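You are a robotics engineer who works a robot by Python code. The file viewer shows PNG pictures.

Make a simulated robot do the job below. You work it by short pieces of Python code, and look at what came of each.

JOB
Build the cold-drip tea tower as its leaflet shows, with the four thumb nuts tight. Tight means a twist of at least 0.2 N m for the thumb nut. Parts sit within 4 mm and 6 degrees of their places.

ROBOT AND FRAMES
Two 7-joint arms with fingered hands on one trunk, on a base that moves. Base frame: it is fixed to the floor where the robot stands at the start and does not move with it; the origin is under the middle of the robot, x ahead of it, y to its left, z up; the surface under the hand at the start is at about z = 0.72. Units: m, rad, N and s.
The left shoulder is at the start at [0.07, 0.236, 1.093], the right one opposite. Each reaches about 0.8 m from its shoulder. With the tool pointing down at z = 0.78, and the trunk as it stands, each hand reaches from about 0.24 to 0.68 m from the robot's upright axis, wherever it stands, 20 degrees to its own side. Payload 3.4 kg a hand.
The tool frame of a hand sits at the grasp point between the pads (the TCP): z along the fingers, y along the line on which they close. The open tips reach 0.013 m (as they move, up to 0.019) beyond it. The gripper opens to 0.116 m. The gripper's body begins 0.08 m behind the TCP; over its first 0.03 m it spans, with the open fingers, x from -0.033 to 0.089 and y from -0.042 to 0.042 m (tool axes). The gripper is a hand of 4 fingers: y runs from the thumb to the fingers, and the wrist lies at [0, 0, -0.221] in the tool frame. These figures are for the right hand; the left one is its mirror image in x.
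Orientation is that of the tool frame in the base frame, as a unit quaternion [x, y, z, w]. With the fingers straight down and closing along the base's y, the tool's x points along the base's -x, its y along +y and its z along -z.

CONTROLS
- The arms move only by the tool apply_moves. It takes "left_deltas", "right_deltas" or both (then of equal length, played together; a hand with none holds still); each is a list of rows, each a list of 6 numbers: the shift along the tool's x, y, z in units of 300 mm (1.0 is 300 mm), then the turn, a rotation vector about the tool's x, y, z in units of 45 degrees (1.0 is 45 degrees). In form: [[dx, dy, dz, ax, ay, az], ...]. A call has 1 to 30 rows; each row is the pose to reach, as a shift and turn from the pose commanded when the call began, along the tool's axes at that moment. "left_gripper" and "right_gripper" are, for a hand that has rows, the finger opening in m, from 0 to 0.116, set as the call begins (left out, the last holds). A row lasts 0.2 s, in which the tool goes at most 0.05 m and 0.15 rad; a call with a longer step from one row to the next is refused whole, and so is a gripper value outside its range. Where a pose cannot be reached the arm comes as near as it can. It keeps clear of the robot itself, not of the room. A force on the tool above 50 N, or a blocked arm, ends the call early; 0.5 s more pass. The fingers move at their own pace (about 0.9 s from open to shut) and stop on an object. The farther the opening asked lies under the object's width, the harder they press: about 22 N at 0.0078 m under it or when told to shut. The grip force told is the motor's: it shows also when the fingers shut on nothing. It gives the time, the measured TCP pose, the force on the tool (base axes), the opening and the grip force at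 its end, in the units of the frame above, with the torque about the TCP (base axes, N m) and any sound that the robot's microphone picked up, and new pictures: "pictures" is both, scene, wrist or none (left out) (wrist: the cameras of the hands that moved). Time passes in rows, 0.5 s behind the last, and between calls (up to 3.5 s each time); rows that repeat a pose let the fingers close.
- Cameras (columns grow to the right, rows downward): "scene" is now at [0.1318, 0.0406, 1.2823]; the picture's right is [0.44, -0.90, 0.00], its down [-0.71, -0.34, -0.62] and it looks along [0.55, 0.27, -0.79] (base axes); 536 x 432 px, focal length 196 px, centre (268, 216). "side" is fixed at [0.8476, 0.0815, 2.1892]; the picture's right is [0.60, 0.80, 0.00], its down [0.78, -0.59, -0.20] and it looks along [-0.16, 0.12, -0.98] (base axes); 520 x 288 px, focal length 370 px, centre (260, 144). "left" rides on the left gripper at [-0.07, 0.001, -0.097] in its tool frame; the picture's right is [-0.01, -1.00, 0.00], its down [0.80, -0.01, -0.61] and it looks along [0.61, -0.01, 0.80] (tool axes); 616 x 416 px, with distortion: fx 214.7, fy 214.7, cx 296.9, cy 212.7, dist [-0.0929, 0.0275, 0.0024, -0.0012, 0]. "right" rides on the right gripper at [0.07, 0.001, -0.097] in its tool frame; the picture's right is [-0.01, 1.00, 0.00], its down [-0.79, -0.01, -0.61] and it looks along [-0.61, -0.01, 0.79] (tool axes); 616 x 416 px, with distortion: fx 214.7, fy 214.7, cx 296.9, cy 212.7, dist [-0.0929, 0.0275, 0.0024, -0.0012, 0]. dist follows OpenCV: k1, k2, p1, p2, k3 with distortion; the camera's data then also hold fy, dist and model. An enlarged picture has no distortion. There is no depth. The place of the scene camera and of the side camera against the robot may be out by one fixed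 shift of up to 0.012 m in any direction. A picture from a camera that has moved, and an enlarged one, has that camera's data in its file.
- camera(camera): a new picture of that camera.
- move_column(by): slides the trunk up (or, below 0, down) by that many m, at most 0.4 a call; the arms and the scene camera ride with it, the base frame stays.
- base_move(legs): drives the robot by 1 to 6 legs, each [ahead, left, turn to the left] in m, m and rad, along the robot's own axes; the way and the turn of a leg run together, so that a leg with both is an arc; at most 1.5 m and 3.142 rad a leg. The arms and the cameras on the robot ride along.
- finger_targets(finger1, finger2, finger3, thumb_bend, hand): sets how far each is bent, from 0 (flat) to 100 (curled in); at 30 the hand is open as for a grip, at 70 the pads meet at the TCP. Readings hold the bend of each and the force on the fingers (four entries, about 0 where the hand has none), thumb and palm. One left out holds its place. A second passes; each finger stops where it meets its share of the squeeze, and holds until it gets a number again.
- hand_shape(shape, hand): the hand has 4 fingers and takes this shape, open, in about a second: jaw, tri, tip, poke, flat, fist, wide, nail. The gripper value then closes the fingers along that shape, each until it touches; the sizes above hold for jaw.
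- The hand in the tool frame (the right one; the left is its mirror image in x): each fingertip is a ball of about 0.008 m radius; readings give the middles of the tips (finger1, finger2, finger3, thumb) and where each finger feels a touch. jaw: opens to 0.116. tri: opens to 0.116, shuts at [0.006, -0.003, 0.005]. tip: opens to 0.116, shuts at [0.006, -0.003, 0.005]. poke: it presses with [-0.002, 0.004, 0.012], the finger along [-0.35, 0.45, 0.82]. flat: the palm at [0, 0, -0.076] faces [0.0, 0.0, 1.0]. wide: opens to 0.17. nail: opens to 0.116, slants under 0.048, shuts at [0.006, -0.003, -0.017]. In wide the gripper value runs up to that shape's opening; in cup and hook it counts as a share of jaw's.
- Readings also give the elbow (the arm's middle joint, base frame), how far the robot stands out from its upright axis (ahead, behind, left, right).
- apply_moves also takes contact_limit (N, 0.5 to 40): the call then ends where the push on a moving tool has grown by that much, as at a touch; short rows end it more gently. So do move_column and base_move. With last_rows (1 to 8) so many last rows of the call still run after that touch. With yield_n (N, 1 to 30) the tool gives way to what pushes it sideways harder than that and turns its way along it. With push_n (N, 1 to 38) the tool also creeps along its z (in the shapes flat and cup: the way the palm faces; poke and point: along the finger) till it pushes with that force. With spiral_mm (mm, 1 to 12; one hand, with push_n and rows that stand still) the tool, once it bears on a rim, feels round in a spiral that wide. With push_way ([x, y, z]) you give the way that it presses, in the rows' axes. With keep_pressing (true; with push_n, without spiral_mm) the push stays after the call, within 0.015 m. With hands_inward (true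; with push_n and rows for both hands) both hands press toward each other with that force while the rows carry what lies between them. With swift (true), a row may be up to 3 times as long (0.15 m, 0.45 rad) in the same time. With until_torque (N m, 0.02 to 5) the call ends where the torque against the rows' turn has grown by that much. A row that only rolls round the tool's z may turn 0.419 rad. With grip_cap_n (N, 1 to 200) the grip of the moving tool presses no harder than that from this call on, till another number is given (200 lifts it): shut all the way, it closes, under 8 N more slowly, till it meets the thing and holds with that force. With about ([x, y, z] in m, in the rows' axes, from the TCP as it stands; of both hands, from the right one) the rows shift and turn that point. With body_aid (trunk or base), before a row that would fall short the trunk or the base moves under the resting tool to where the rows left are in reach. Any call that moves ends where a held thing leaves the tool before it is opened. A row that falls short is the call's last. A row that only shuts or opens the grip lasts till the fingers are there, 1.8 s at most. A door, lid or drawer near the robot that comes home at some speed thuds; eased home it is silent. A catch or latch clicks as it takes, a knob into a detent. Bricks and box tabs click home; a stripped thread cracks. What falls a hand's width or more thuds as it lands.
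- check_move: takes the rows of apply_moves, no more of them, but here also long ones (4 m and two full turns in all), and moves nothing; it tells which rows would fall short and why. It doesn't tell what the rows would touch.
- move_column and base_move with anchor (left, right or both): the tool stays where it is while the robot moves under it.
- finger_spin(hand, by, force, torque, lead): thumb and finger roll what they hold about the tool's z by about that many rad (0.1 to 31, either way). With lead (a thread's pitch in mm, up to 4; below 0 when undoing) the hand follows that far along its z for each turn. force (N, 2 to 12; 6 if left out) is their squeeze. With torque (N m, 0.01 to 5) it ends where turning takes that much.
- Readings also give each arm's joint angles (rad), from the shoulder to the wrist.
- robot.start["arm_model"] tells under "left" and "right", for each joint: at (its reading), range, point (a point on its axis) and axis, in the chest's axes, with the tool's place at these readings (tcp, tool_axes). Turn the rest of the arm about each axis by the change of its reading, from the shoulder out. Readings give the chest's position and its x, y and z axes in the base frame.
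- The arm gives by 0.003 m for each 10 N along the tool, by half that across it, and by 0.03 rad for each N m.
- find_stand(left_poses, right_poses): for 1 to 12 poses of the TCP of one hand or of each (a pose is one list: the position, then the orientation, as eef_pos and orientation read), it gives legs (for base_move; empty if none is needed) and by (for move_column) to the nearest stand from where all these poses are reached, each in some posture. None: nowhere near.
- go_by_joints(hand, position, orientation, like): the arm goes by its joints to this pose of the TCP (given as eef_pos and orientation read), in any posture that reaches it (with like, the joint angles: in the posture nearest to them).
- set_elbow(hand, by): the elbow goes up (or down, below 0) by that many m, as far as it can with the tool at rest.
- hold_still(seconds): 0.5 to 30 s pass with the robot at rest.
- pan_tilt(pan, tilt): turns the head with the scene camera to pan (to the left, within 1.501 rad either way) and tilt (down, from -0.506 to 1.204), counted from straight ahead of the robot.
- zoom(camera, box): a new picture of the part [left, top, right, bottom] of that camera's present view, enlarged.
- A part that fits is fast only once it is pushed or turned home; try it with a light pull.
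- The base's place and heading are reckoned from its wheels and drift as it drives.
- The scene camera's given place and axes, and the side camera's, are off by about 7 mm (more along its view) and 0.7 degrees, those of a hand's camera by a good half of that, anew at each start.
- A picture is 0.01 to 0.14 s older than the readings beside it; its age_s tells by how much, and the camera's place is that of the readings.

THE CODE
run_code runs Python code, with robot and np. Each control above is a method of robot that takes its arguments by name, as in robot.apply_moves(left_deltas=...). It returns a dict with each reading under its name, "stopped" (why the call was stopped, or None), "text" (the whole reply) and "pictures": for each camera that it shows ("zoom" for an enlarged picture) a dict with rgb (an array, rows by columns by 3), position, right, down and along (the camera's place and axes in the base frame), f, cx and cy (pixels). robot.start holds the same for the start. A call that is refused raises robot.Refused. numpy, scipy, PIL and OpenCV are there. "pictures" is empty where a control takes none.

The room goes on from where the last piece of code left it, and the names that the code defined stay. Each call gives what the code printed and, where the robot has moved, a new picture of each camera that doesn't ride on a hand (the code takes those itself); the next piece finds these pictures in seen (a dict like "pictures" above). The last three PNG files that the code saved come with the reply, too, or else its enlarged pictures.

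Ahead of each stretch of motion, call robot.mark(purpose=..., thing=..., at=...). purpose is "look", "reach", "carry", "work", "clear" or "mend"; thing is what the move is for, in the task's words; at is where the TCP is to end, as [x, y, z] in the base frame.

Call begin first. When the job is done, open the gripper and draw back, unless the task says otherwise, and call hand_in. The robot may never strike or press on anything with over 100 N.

Request:
begin()

```text
The code runs in /workdir/runs/start0.
clock: 0.0
left_eef_pos: [0.3457, 0.4603, 1.0449]
left_orientation: [0.001, 1.0, 0.0, 0.0]
left_wrist_force: [0.6, -0.5, 0.0]
left_ft_torque: [0.0, 0.01, 0.03]
left_finger_gap: 0.1158
left_grip_force: 0.1
left_shape: jaw
left_bend: [30.0, 30.0, 30.0, 30.0]
left_finger forces: [0.1, 0.0, 0.1, 0.0, 0.0, 0.1]
left_fingertips: [[-0.0194, 0.066, 0.0053], [0.0188, 0.066, 0.0052], [0.0191, -0.0663, 0.0051], [-0.0185, -0.0661, 0.0053]]
left_joint angles: [0.431, 2.079, -0.211, 1.857, -1.054, 1.677, -1.421]
left_elbow: [0.0432, 0.4791, 1.2193]
right_eef_pos: [0.4714, 0.0534, 1.0855]
right_orientation: [0.0, 1.0, -0.001, -0.001]
right_wrist_force: [0.3, 0.2, 0.1]
right_ft_torque: [-0.02, 0.03, 0.02]
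right_finger_gap: 0.1156
right_grip_force: 0.1
right_shape: jaw
right_bend: [30.0, 30.0, 30.0, 30.0]
right_finger forces: [0.1, 0.0, 0.0, 0.0, 0.0, 0.1]
right_fingertips: [[0.019, 0.0658, 0.0044], [-0.0193, 0.0657, 0.0052], [-0.0193, -0.0661, 0.005], [0.0196, -0.0657, 0.0051]]
right_joint angles: [1.887, -0.08, -1.258, 0.974, -1.456, 1.976, 2.698]
right_elbow: [0.3225, -0.1883, 1.1848]
trunk travel left (down, up): [-0.6, 0.34]
robot x, y, heading: [0.0004, -0.0015, -0.0]
stands out: [0.519, 0.263, 0.547, 0.291]
chest position: [0.0018, 0.0029, 1.0932]
chest axes: [[1.0, 0.0, -0.0022], [0.0, 1.0, -0.0018], [0.0022, 0.0018, 1.0]]
head pan, tilt: [0.45, 0.904]
at 0 s; pictures: scene, side
```

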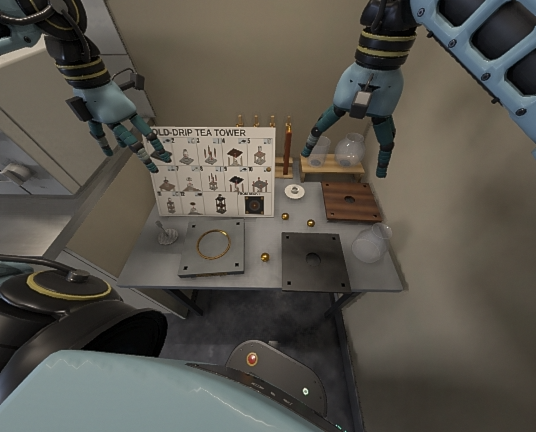

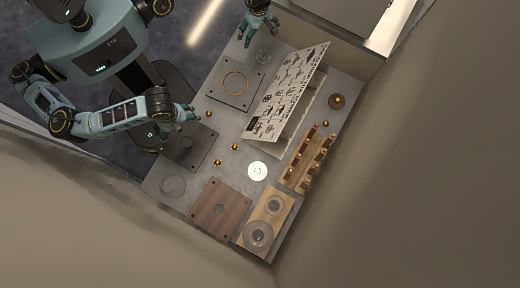

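```python
print(robot.start.keys())
print(robot.start["arm_model"])
for k,v in robot.start["pictures"].items():
    print(k,{a:b for a,b in v.items() if a!='rgb'})
from PIL import Image
def save(p,name,scale=1):
    im=Image.fromarray(np.asarray(p['rgb']).astype(np.uint8))
    if scale!=1: im=im.resize((int(im.width*scale),int(im.height*scale)),Image.LANCZOS)
    im.save(name)
z=robot.zoom(camera="scene",box=[145,120,285,225])
print(z['text'])
p=z['pictures']['zoom']
print(p['rgb'].shape,{a:b for a,b in p.items() if a!='rgb'})
save(p,'leaf.png',2)
```

```text
dict_keys(['stopped', 'text', 'clock', 'left_eef_pos', 'left_orientation', 'left_wrist_force', 'left_ft_torque', 'left_finger_gap', 'left_grip_force', 'left_shape', 'left_bend', 'left_finger forces', 'left_fingertips', 'left_joint angles', 'left_elbow', 'right_eef_pos', 'right_orientation', 'right_wrist_force', 'right_ft_torque', 'right_finger_gap', 'right_grip_force', 'right_shape', 'right_bend', 'right_finger forces', 'right_fingertips', 'right_joint angles', 'right_elbow', 'trunk travel left (down, up)', 'robot x, y, heading', 'stands out', 'chest position', 'chest axes', 'head pan, tilt', 'pictures', 'arm_model'])
{'left': {'at': [0.43092, 2.07956, -0.21171, 1.85651, -1.05366, 1.67709, -1.42157], 'range': [[-1.15192, 2.96706], [-0.40143, 2.56563], [-2.56563, 2.56563], [0.03491, 2.51327], [-2.86234, 2.86234], [-2.00713, 2.00713], [-3.00197, 3.00197]], 'point': [[0.0676, 0.1672, 0.0005], [0.0676, 0.2341, 0.0007], [0.0508, 0.3057, 0.0371], [0.0393, 0.4756, 0.129], [0.1369, 0.4861, 0.1538], [0.3398, 0.4555, 0.1763], [0.34, 0.4557, 0.1213]], 'axis': [[0.0, -1.0, -0.0018], [0.9076, -0.0008, 0.4198], [0.2045, -0.8726, -0.4436], [0.1677, 0.4777, -0.8623], [-0.9829, 0.1481, -0.1091], [0.1487, 0.9889, 0.0034], [-0.0034,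 -0.0029, 1.0]], 'slides': [False, False, False, False, False, False, False], 'tcp': [0.3405, 0.4562, -0.0451], 'tool_axes': [[-1.0, 0.0, -0.0034], [0.0, 1.0, 0.0029], [0.0034, 0.0029, -1.0]]}, 'right': {'at': [1.88705, -0.07976, -1.25926, 0.97372, -1.45595, 1.97659, 2.69776], 'range': [[-1.15192, 2.96706], [-0.40143, 2.56563], [-2.56563, 2.56563], [0.03491, 2.51327], [-2.86234, 2.86234], [-2.00713, 2.00713], [-3.00197, 3.00197]], 'point': [[0.0676, -0.1712, -0.0001], [0.0676, -0.2381, -0.0002], [0.1452, -0.2316, 0.0254], [0.3217, -0.1893, 0.0929], [0.385, -0.1222, 0.1347], [0.4662, 0.0488, 0.2168], [0.4664, 0.049, 0.1618]], 'axis': [[0.0, -1.0, -0.0018], [0.3132, 0.0017, -0.9497], [0.9467, 0.0791, 0.3123], [-0.2749, -0.3072, 0.9111], [0.3933, 0.8287, 0.3981], [-0.9031, 0.4295, -0.0019], [0.0034, 0.0026, -1.0]], 'slides': [False, False, False, False, False, False, False], 'tcp': [0.4669, 0.0494, -0.0046], 'tool_axes': [[-1.0, 0.0001, -0.0034], [0.0001, 1.0, 0.0026], [0.0034, 0.0026, -1.0]]}}
scene {'position': array([0.1318, 0.0406, 1.2823]), 'right': array([ 4.357e-01, -9.001e-01,  7.000e-04]), 'down': array([-0.7089, -0.3436, -0.6159]), 'along': array([ 0.5546,  0.2679, -0.7878]), 'f': 196.5, 'cx': 268.0, 'cy': 216.0, 'age_s': 0.028}
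right {'position': array([0.4038, 0.0546, 1.1834]), 'right': array([ 0.0088,  1.    , -0.0012]), 'down': array([ 0.7949, -0.0063,  0.6067]), 'along': array([ 0.6067, -0.0063, -0.7949]), 'f': 214.7, 'cx': 296.9, 'cy': 212.7, 'fy': 214.7, 'dist': array([-0.0929,  0.0275,  0.0024, -0.0012,  0.    ]), 'model': 'radial', 'age_s': 0.045}
left {'position': array([0.4153, 0.4605, 1.1432]), 'right': array([ 0.0097, -1.    ,  0.0013]), 'down': array([-0.7942, -0.0069,  0.6076]), 'along': array([-0.6076, -0.0068, -0.7943]), 'f': 214.7, 'cx': 296.9, 'cy': 212.7, 'fy': 214.7, 'dist': array([-0.0929,  0.0275,  0.0024, -0.0012,  0.    ]), 'model': 'radial', 'age_s': 0.022}
side {'position': array([0.8476, 0.0815, 2.1892]), 'right': array([0.6048, 0.7964, 0.    ]), 'down': array([ 0.7804, -0.5926, -0.1992]), 'along': array([-0.1586,  0.1205, -0.98  ]), 'f': 369.6, 'cx': 260.0, 'cy': 144.0, 'age_s': 0.084}
3.83 times; it has an f, cx and cy of its own
(432, 536, 3) {'position': array([0.1318, 0.0406, 1.2823]), 'right': array([ 4.357e-01, -9.001e-01,  7.000e-04]), 'down': array([-0.7089, -0.3436, -0.6159]), 'along': array([ 0.5546,  0.2679, -0.7878]), 'f': 752.2, 'cx': 470.9, 'cy': 382.5, 'age_s': 0.028}
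at 0 s; pictures: leaf.png
```

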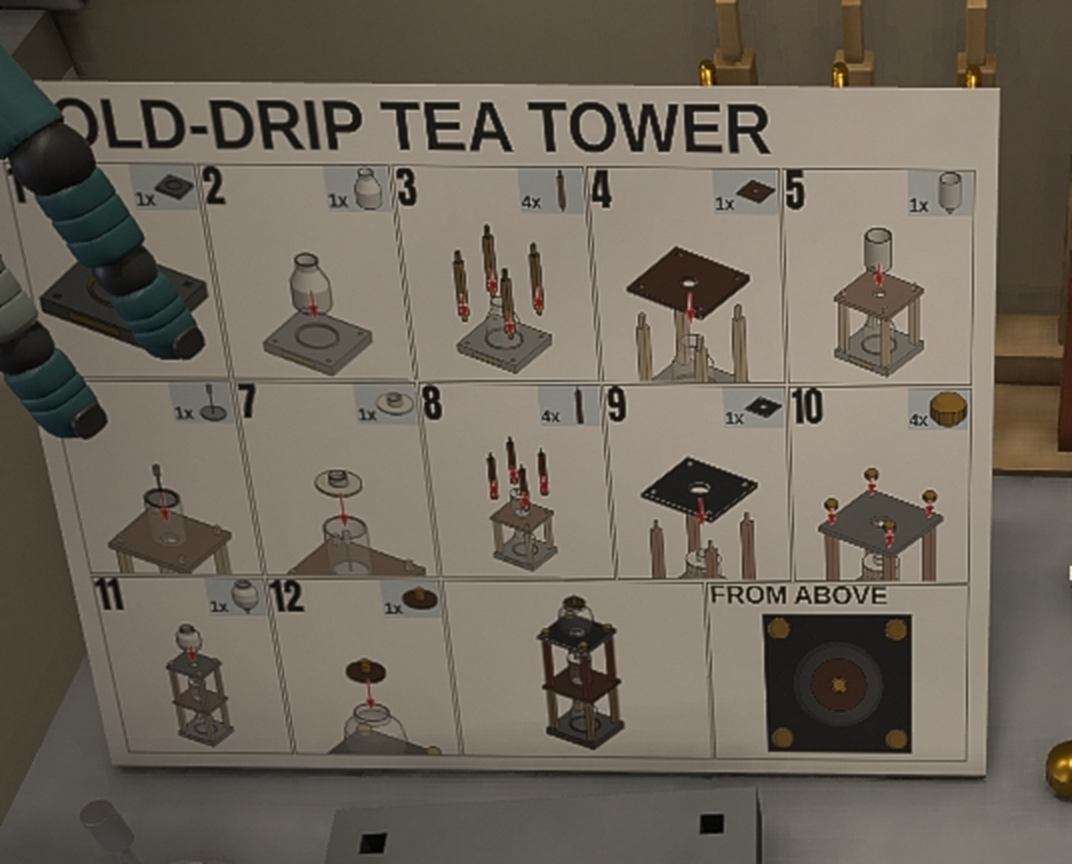

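```python
def zm(cam,box,name,scale=2):
    z=robot.zoom(camera=cam,box=list(box))
    p=z['pictures']['zoom']
    save(p,name,scale)
    return p
zm('scene',[150,138,215,190],'a.png')
zm('scene',[205,138,275,190],'b.png')
zm('scene',[155,180,225,220],'c.png')
```

```text
at 0 s; pictures: a.png, b.png, c.png
```

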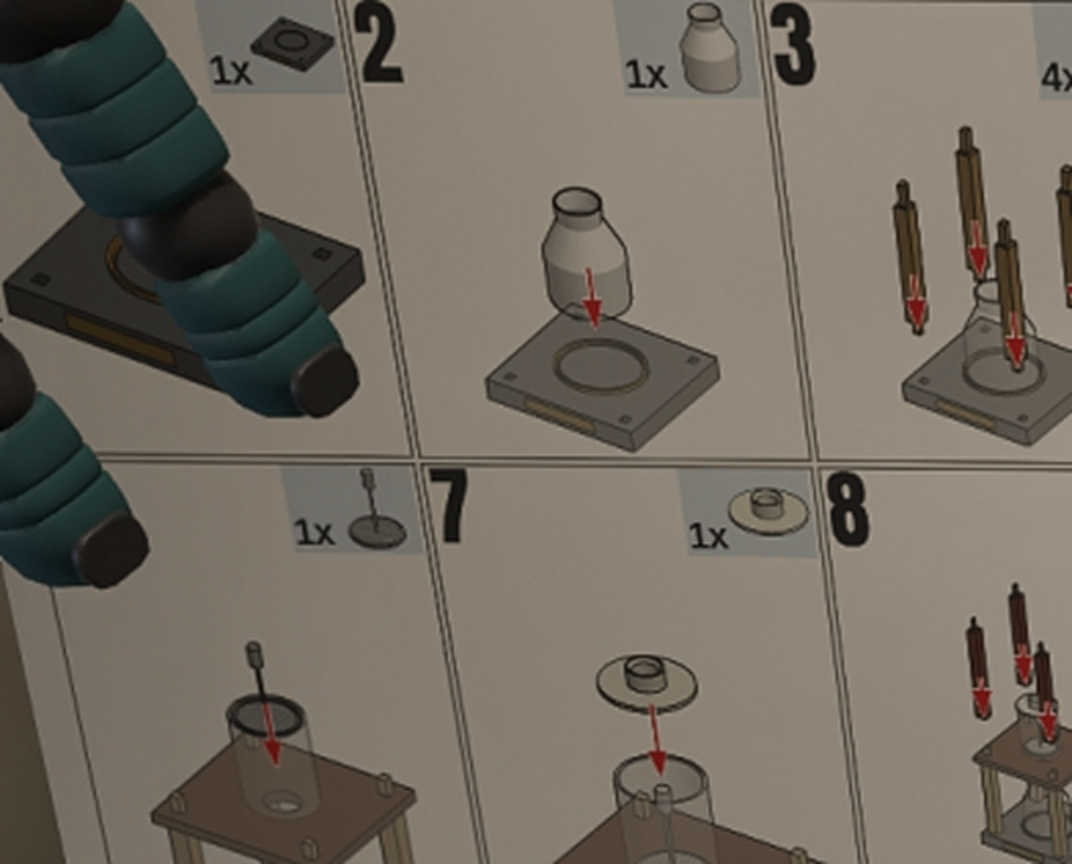

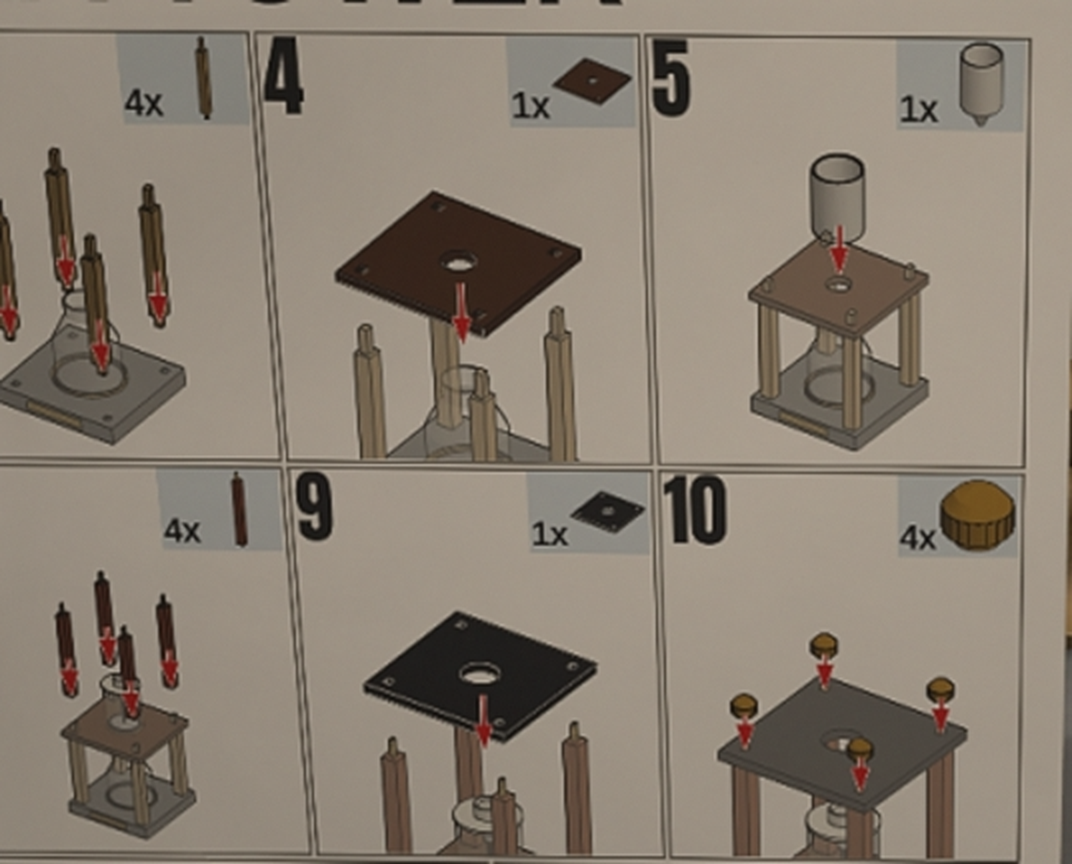

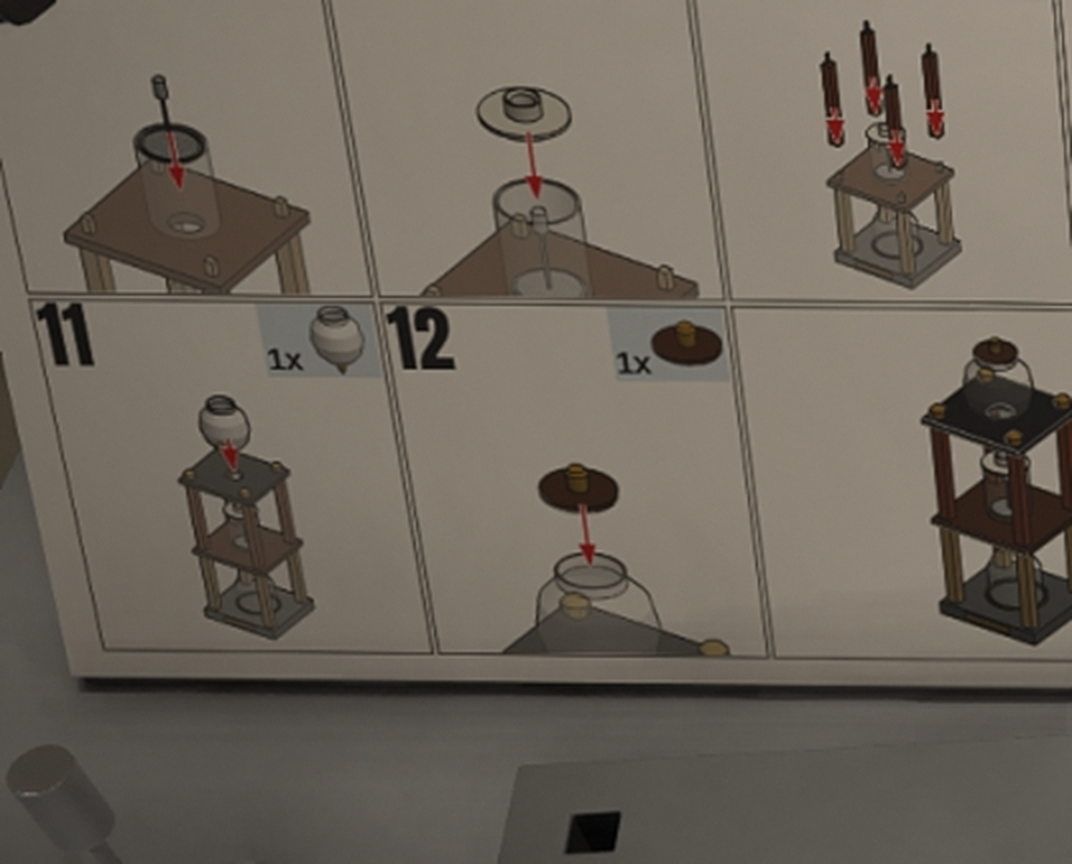

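```python
zm('scene',[140,205,280,300],'a.png')
zm('scene',[265,175,405,295],'b.png')
zm('scene',[230,105,380,215],'c.png')
```

```text
at 0 s; pictures: a.png, b.png, c.png
```

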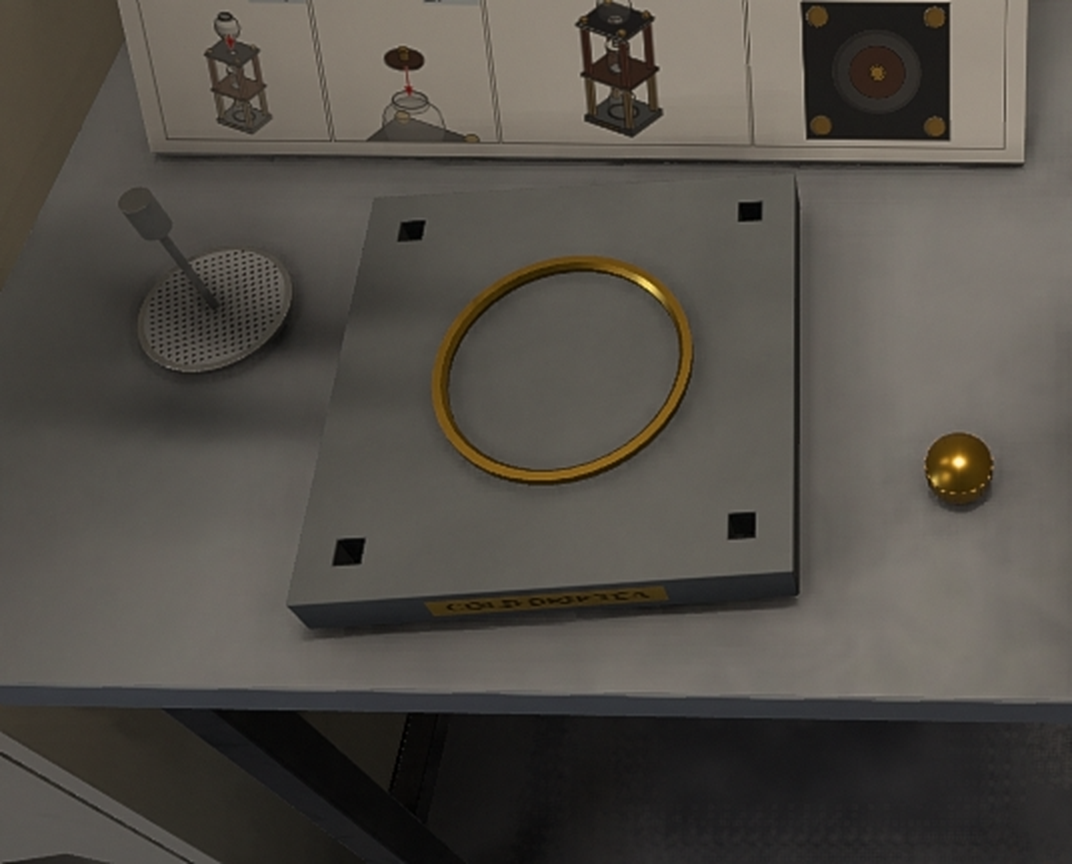

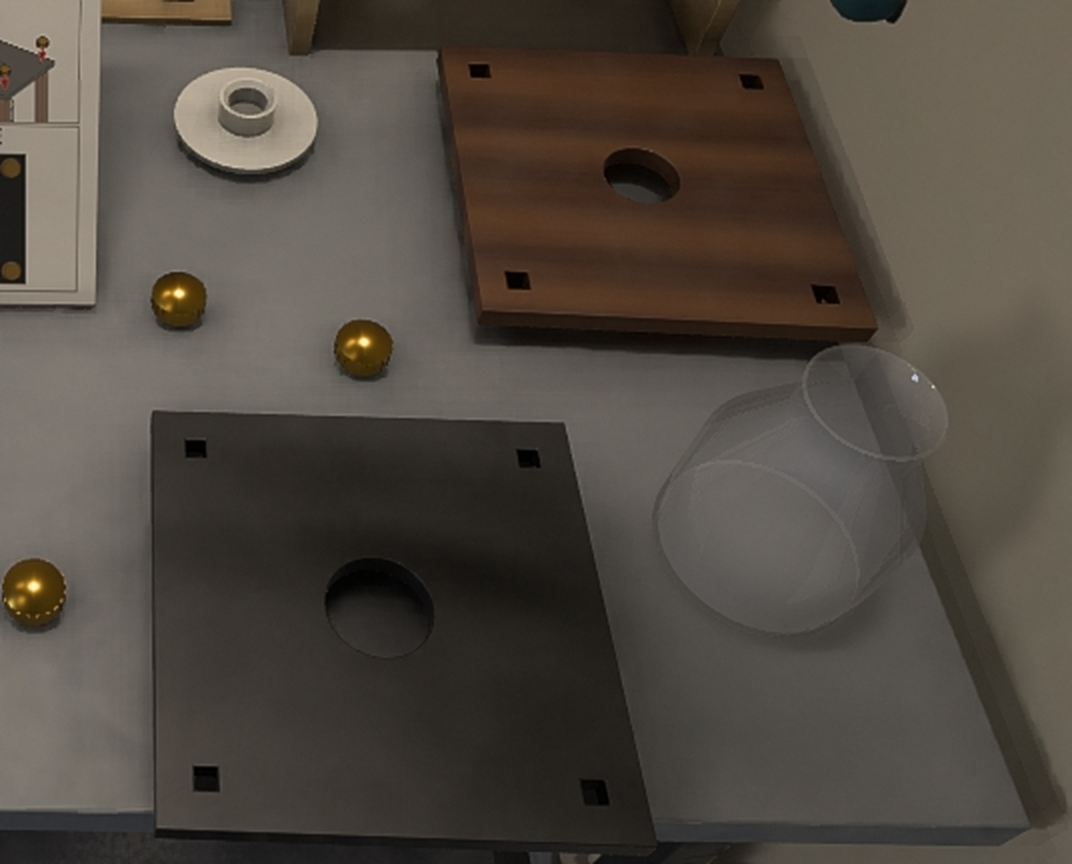

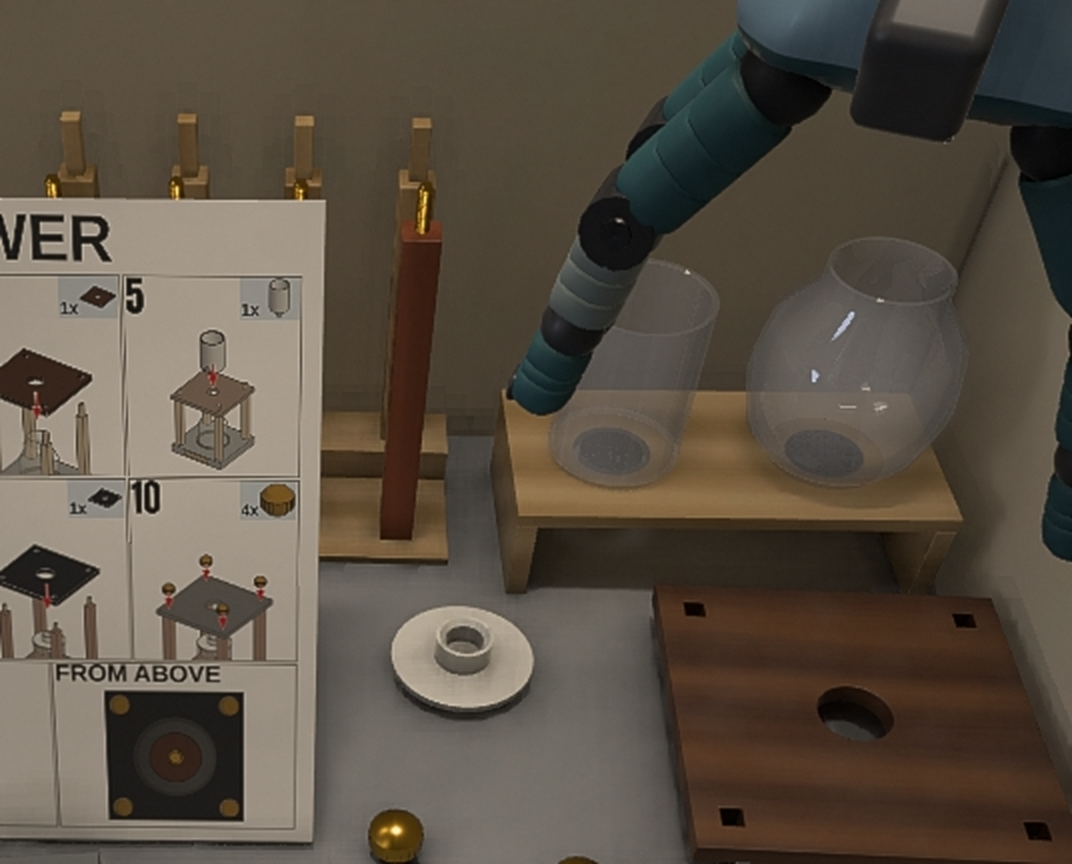

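```python
zm('side',[190,30,300,130],'a.png',2.5)
zm('side',[140,100,280,260],'b.png',2.5)
zm('side',[260,80,380,210],'c.png',2.5)
```

```text
at 0 s; pictures: a.png, b.png, c.png
```

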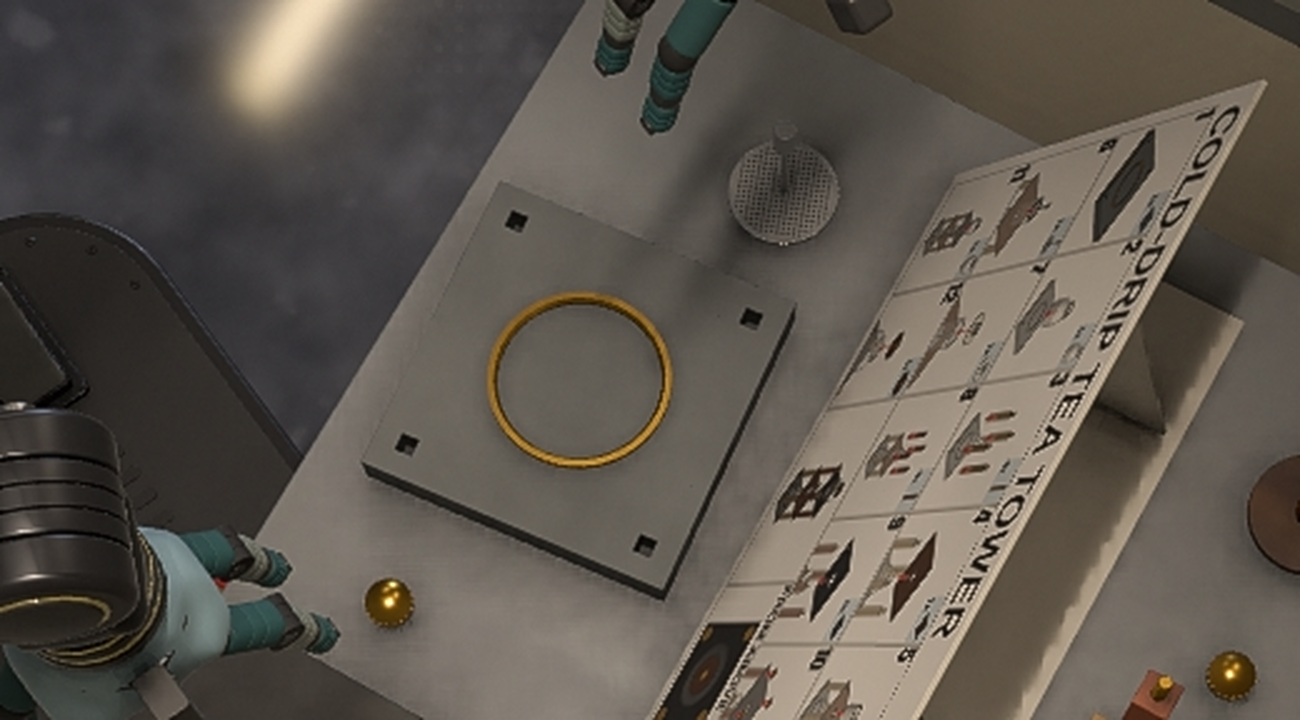

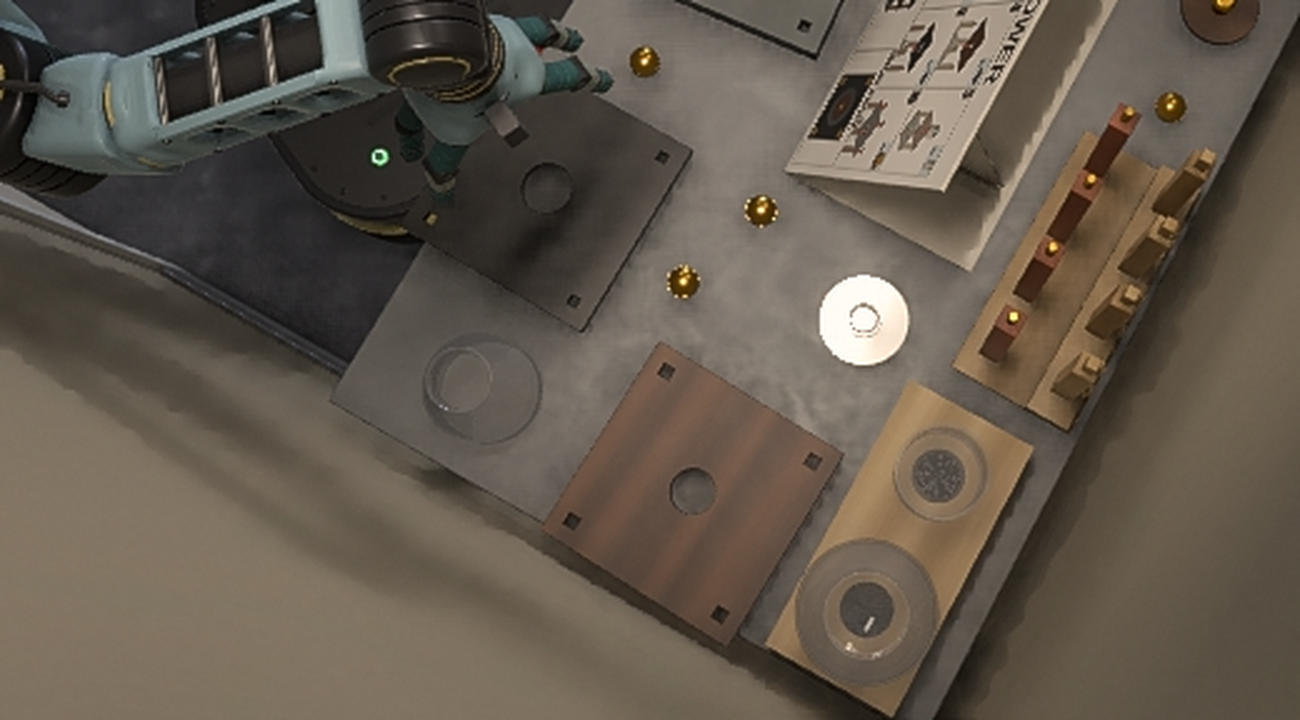

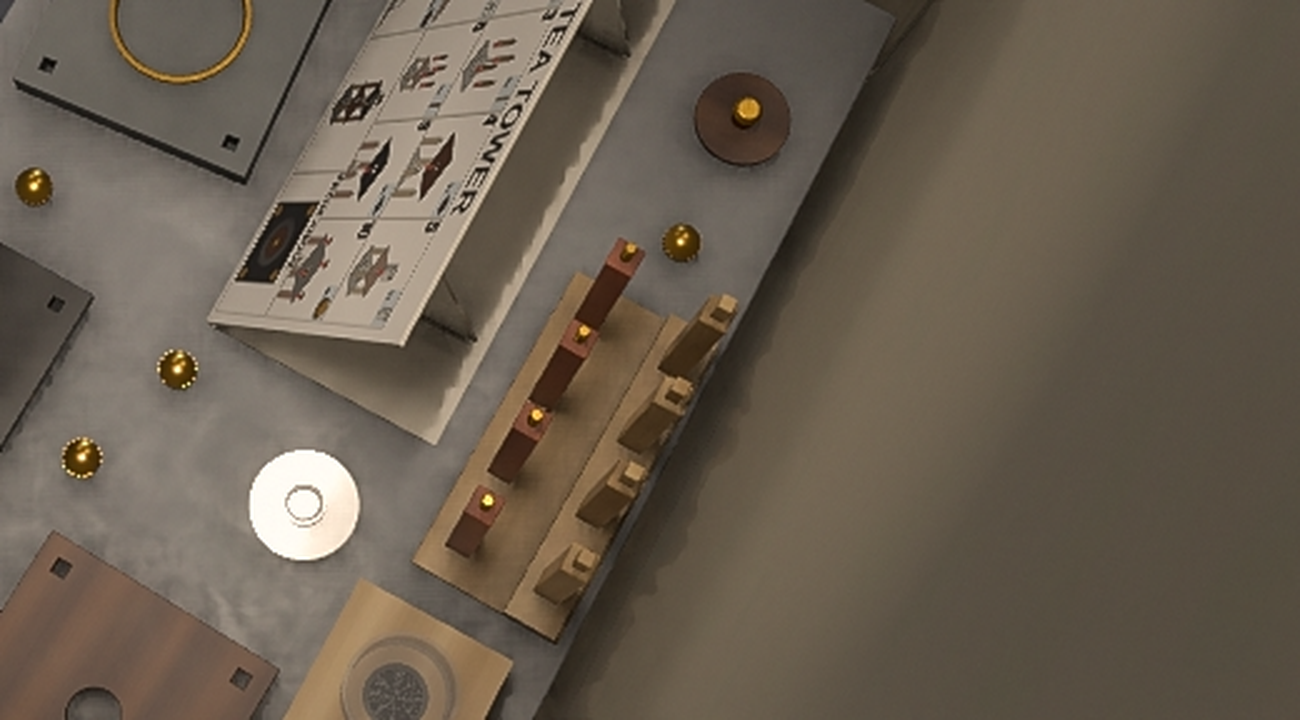

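```python
import cv2, json
from scipy.spatial.transform import Rotation as Rot
for c in ['left','right']:
    r=robot.camera(camera=c)
    p=r['pictures'][c]
    save(p,c+'.png',1.8)
    print({a:b for a,b in p.items() if a!='rgb'})
print(r['text'])
```

```text
{'position': array([0.4153, 0.4605, 1.1432]), 'right': array([ 0.0097, -1.    ,  0.0013]), 'down': array([-0.7942, -0.0069,  0.6076]), 'along': array([-0.6076, -0.0068, -0.7943]), 'f': 214.7, 'cx': 296.9, 'cy': 212.7, 'fy': 214.7, 'dist': array([-0.0929,  0.0275,  0.0024, -0.0012,  0.    ]), 'model': 'radial', 'age_s': 0.022}
{'position': array([0.4038, 0.0546, 1.1834]), 'right': array([ 0.0088,  1.    , -0.0012]), 'down': array([ 0.7949, -0.0063,  0.6067]), 'along': array([ 0.6067, -0.0063, -0.7949]), 'f': 214.7, 'cx': 296.9, 'cy': 212.7, 'fy': 214.7, 'dist': array([-0.0929,  0.0275,  0.0024, -0.0012,  0.    ]), 'model': 'radial', 'age_s': 0.045}
taken
at 0 s; pictures: left.png, right.png
```

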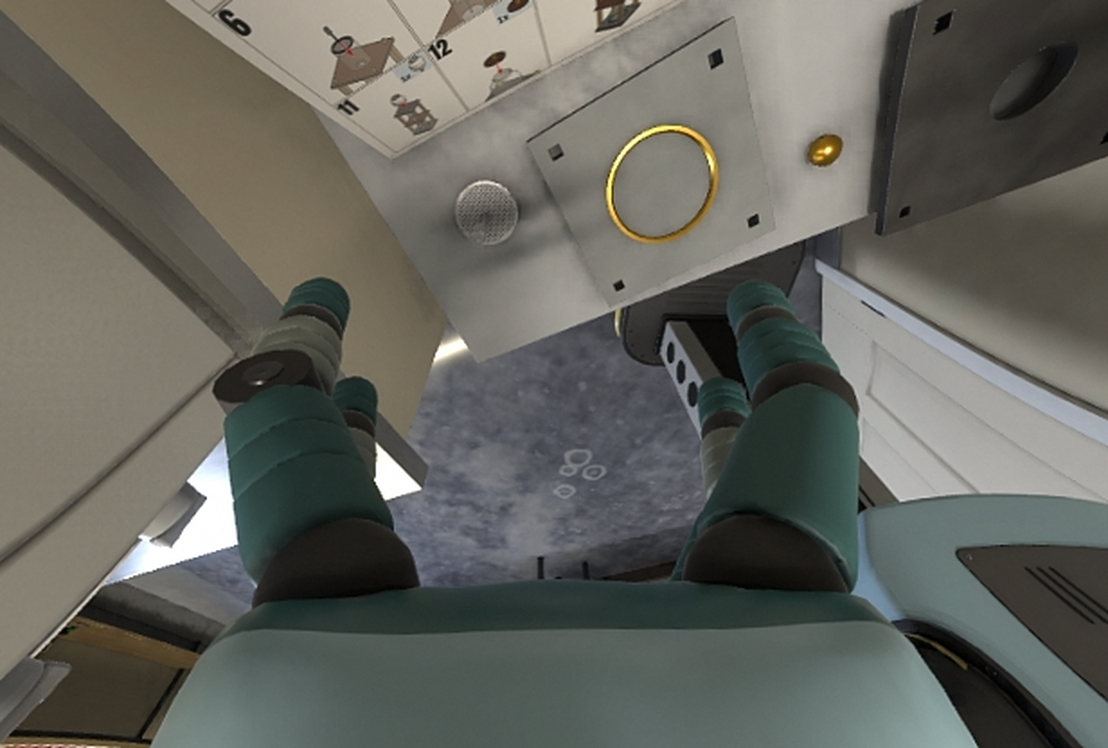

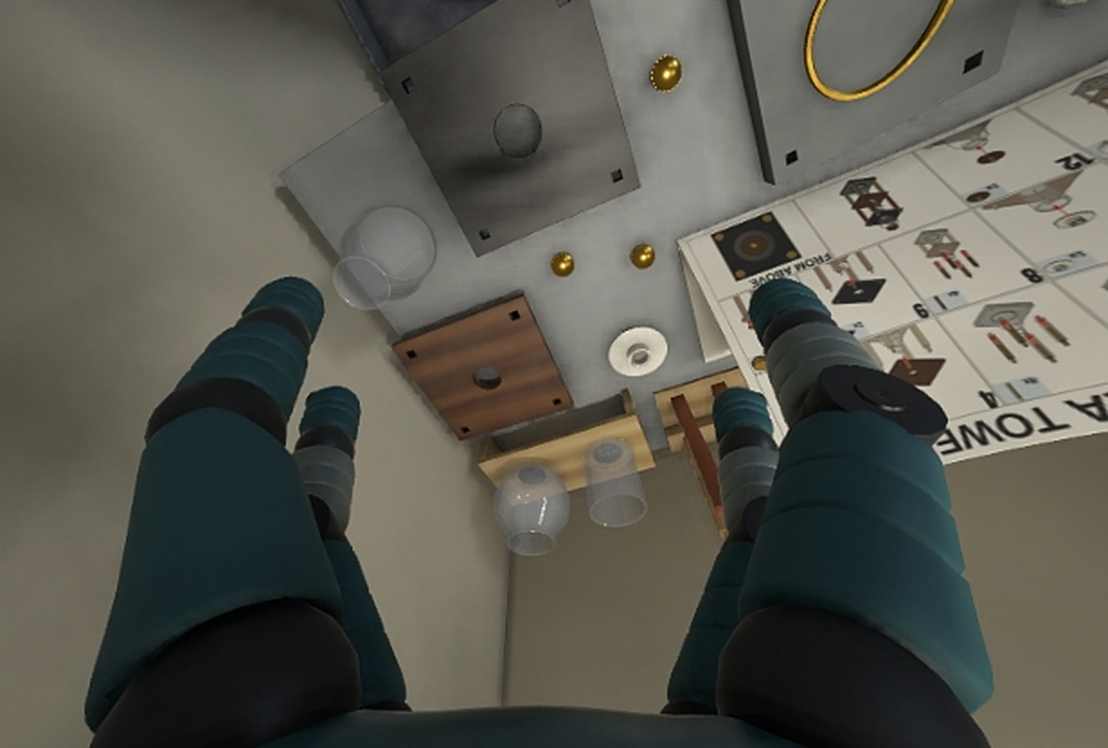

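```python
def camd(p): return {k:(np.array(v) if k in('position','right','down','along','dist') else v) for k,v in p.items()}
def ray(p,u,v):
    if 'dist' in p and p.get('dist') is not None:
        K=np.array([[p['f'],0,p['cx']],[0,p.get('fy',p['f']),p['cy']],[0,0,1]])
        x,y=cv2.undistortPointsIter(np.array([[[u,v]]],float),K,np.array(p['dist'],float),None,None,(3,50,1e-9))[0,0]
    else:
        x=(u-p['cx'])/p['f']; y=(v-p['cy'])/p['f']
    d=np.array(p['right'])*x+np.array(p['down'])*y+np.array(p['along'])
    return np.array(p['position'],float),d/np.linalg.norm(d)
def hit(p,u,v,z):
    o,d=ray(p,u,v); return o+d*(z-o[2])/d[2]
def proj(p,X):
    X=np.asarray(X,float); D=X-np.array(p['position'])
    zc=D@np.array(p['along']); x=(D@np.array(p['right']))/zc; y=(D@np.array(p['down']))/zc
    if 'dist' in p and p.get('dist') is not None:
        k1,k2,p1,p2,k3=p['dist']; r2=x*x+y*y
        rad=1+k1*r2+k2*r2*r2+k3*r2**3
        x,y=x*rad+2*p1*x*y+p2*(r2+2*x*x), y*rad+p1*(r2+2*y*y)+2*p2*x*y
    return np.stack([x*p['f']+p['cx'],y*p.get('fy',p['f'])+p['cy']],-1)
def tri(rays):
    A=np.zeros((3,3));b=np.zeros(3)
    for o,d in rays:
        M=np.eye(3)-np.outer(d,d);A+=M;b+=M@o
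    X=np.linalg.solve(A,b)
    return X,[float(np.linalg.norm(np.cross(X-o,d))) for o,d in rays]
def topview(p,z,x0,x1,y0,y1,res=0.001,grid=0.05):
    # picture up = +x, picture left = +y
    xs=np.arange(x1,x0,-res); ys=np.arange(y1,y0,-res)
    Y,X=np.meshgrid(ys,xs)
    uv=proj(p,np.stack([X,Y,np.full_like(X,z)],-1)).astype(np.float32)
    im=cv2.remap(np.asarray(p['rgb']).astype(np.uint8),uv[...,0]-0.5,uv[...,1]-0.5,cv2.INTER_CUBIC)
    im=np.ascontiguousarray(im)
    if grid:
        for gx in np.arange(np.ceil(x0/grid)*grid,x1,grid):
            r=int(round((x1-gx)/res)); 
            cv2.line(im,(0,r),(im.shape[1],r),(0,255,255),1) if False else None
            cv2.putText(im,f'{gx:.2f}',(2,r+4),cv2.FONT_HERSHEY_SIMPLEX,0.4,(255,255,0),1)
            for gy in np.arange(np.ceil(y0/grid)*grid,y1,grid):
                c=int(round((y1-gy)/res)); cv2.drawMarker(im,(c,r),(0,255,255),cv2.MARKER_CROSS,5,1)
        for gy in np.arange(np.ceil(y0/grid)*grid,y1,grid):
            c=int(round((y1-gy)/res)); cv2.putText(im,f'{gy:.2f}',(c-15,12),cv2.FONT_HERSHEY_SIMPLEX,0.4,(255,255,0),1)
    return im
ps=robot.zoom(camera='side',box=[110,0,410,288])['pictures']['zoom']
print(ps['rgb'].shape, ps['f'])
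ps=robot.zoom(camera='side',box=[130,0,380,280])['pictures']['zoom']
Image.fromarray(topview(ps,0.72,0.0,1.1,-0.4,0.9,0.00125,0.1)).save('a.png')
pc=robot.zoom(camera='scene',box=[110,100,410,300])['pictures']['zoom']
Image.fromarray(topview(pc,0.72,0.0,1.1,-0.4,0.9,0.00125,0.1)).save('b.png')
```

```text
(288, 520, 3) 369.6
at 0 s; pictures: a.png, b.png
```

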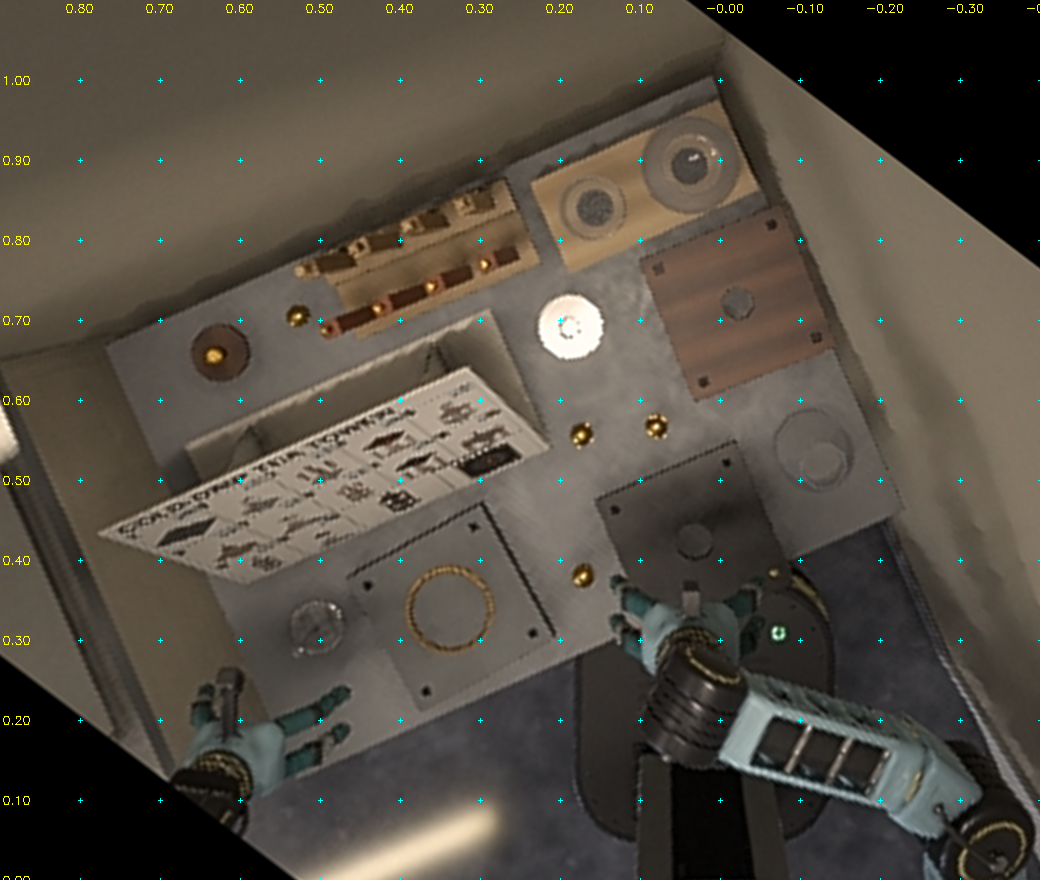

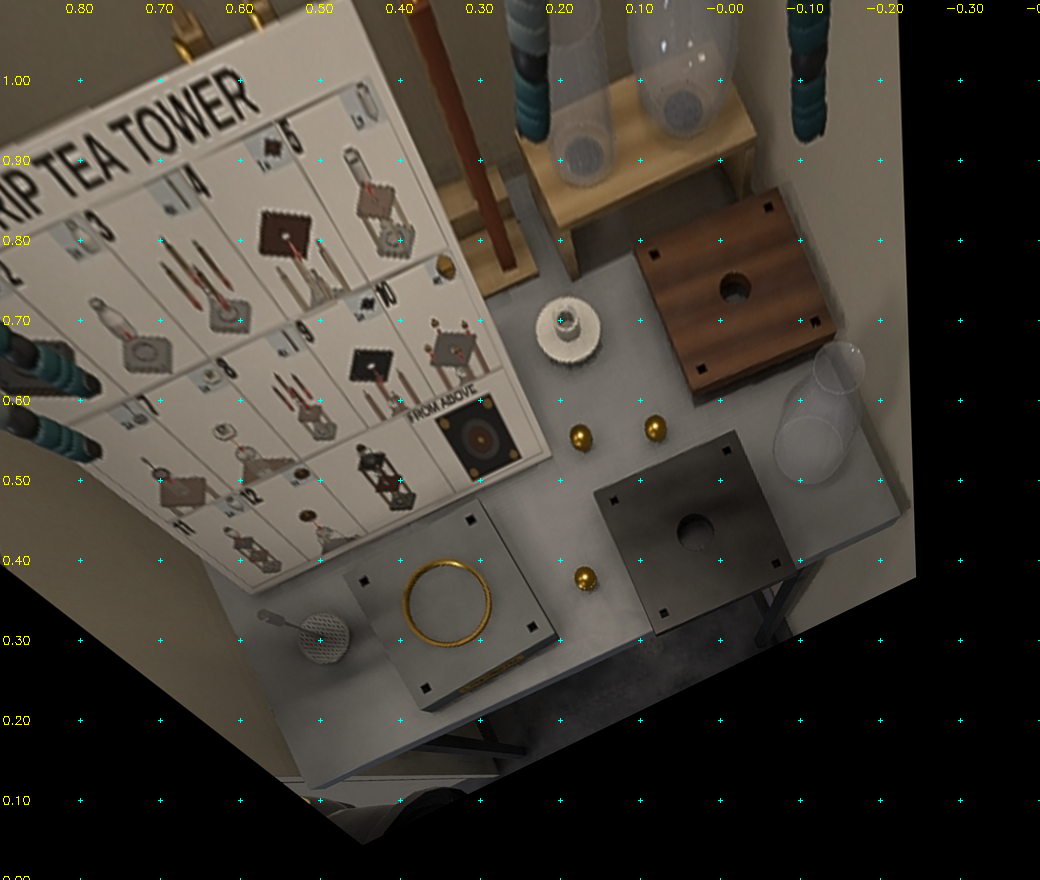

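```python
SZ={'scene':(536,432),'side':(520,288),'left':(616,416),'right':(616,416)}
def full(cam):
    return robot.camera(camera=cam)['pictures'][cam]
def zat(cam,X,mag=6,pf=None):
    pf=pf or full(cam)
    u,v=proj(pf,X); W,H=SZ[cam]
    w,h=W/mag/2,H/mag/2
    u=min(max(u,w),W-w); v=min(max(v,h),H-h)
    return robot.zoom(camera=cam,box=[float(u-w),float(v-h),float(u+w),float(v+h)])['pictures']['zoom']
def crop(p,X,half=40,sc=4,marks=(),gain=1.0):
    u,v=proj(p,X)
    M=np.array([[sc,0,-(u-half)*sc+0.5*sc-0.5],[0,sc,-(v-half)*sc+0.5*sc-0.5]],float)
    im=cv2.warpAffine(np.asarray(p['rgb']).astype(np.uint8),M,(int(2*half*sc),int(2*half*sc)),flags=cv2.INTER_CUBIC)
    im=np.clip(im*gain,0,255).astype(np.uint8)
    for m in marks:
        cv2.drawMarker(im,(int(round((m[0]-u+half)*sc)),int(round((m[1]-v+half)*sc))),(0,255,255),cv2.MARKER_CROSS,9,1)
    return im
F0={c:full(c) for c in SZ}
# approximate holes
appr={}
pc=F0['scene']
def from_tv(r,c,z):
    X=np.array([1.1-r*0.00125,0.9-c*0.00125,0.72]); o=pc['position']; return o+(X-o)*(z-o[2])/(0.72-o[2])
for n,(c,r),z in [('B_fl',(426,688),.745),('B_fr',(532,627),.745),('B_bl',(364,581),.745),('B_br',(471,520),.745),
                  ('K_fl',(664,613),.735),('K_fr',(776,564),.735),('K_bl',(614,500),.735),('K_br',(727,451),.735),
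                  ('W_fl',(701,369),.745),('W_fr',(815,322),.745),('W_bl',(654,254),.745),('W_br',(768,207),.745)]:
    appr[n]=from_tv(r,c,z)
Z0={}
rows=[]
for cam in SZ:
    row=[]
    for n,X in appr.items():
        u,v=proj(F0[cam],X); W,H=SZ[cam]
        if 0<u<W and 0<v<H and (X-F0[cam]['position'])@F0[cam]['along']>0.1:
            p=zat(cam,X,6,F0[cam]); Z0[cam,n]=p
            im=crop(p,X,60,1.25,gain=1.5)
        else: im=np.zeros((150,150,3),np.uint8)
        cv2.putText(im,cam+n,(2,12),0,0.4,(255,255,0),1)
        row.append(im)
    rows.append(np.vstack([np.hstack(row[:6]),np.hstack(row[6:])]))
Image.fromarray(np.vstack(rows[:2])).save('a.png');Image.fromarray(np.vstack(rows[2:])).save('b.png')
print({k:v for k,v in Z0['right','K_bl'].items() if k!='rgb'})
```

```text
{'position': array([0.4038, 0.0546, 1.1834]), 'right': array([ 0.0088,  1.    , -0.0012]), 'down': array([ 0.7949, -0.0063,  0.6067]), 'along': array([ 0.6067, -0.0063, -0.7949]), 'f': 1146.6, 'cx': 77.9, 'cy': 867.0, 'age_s': 0.045}
at 0 s; pictures: a.png, b.png
```

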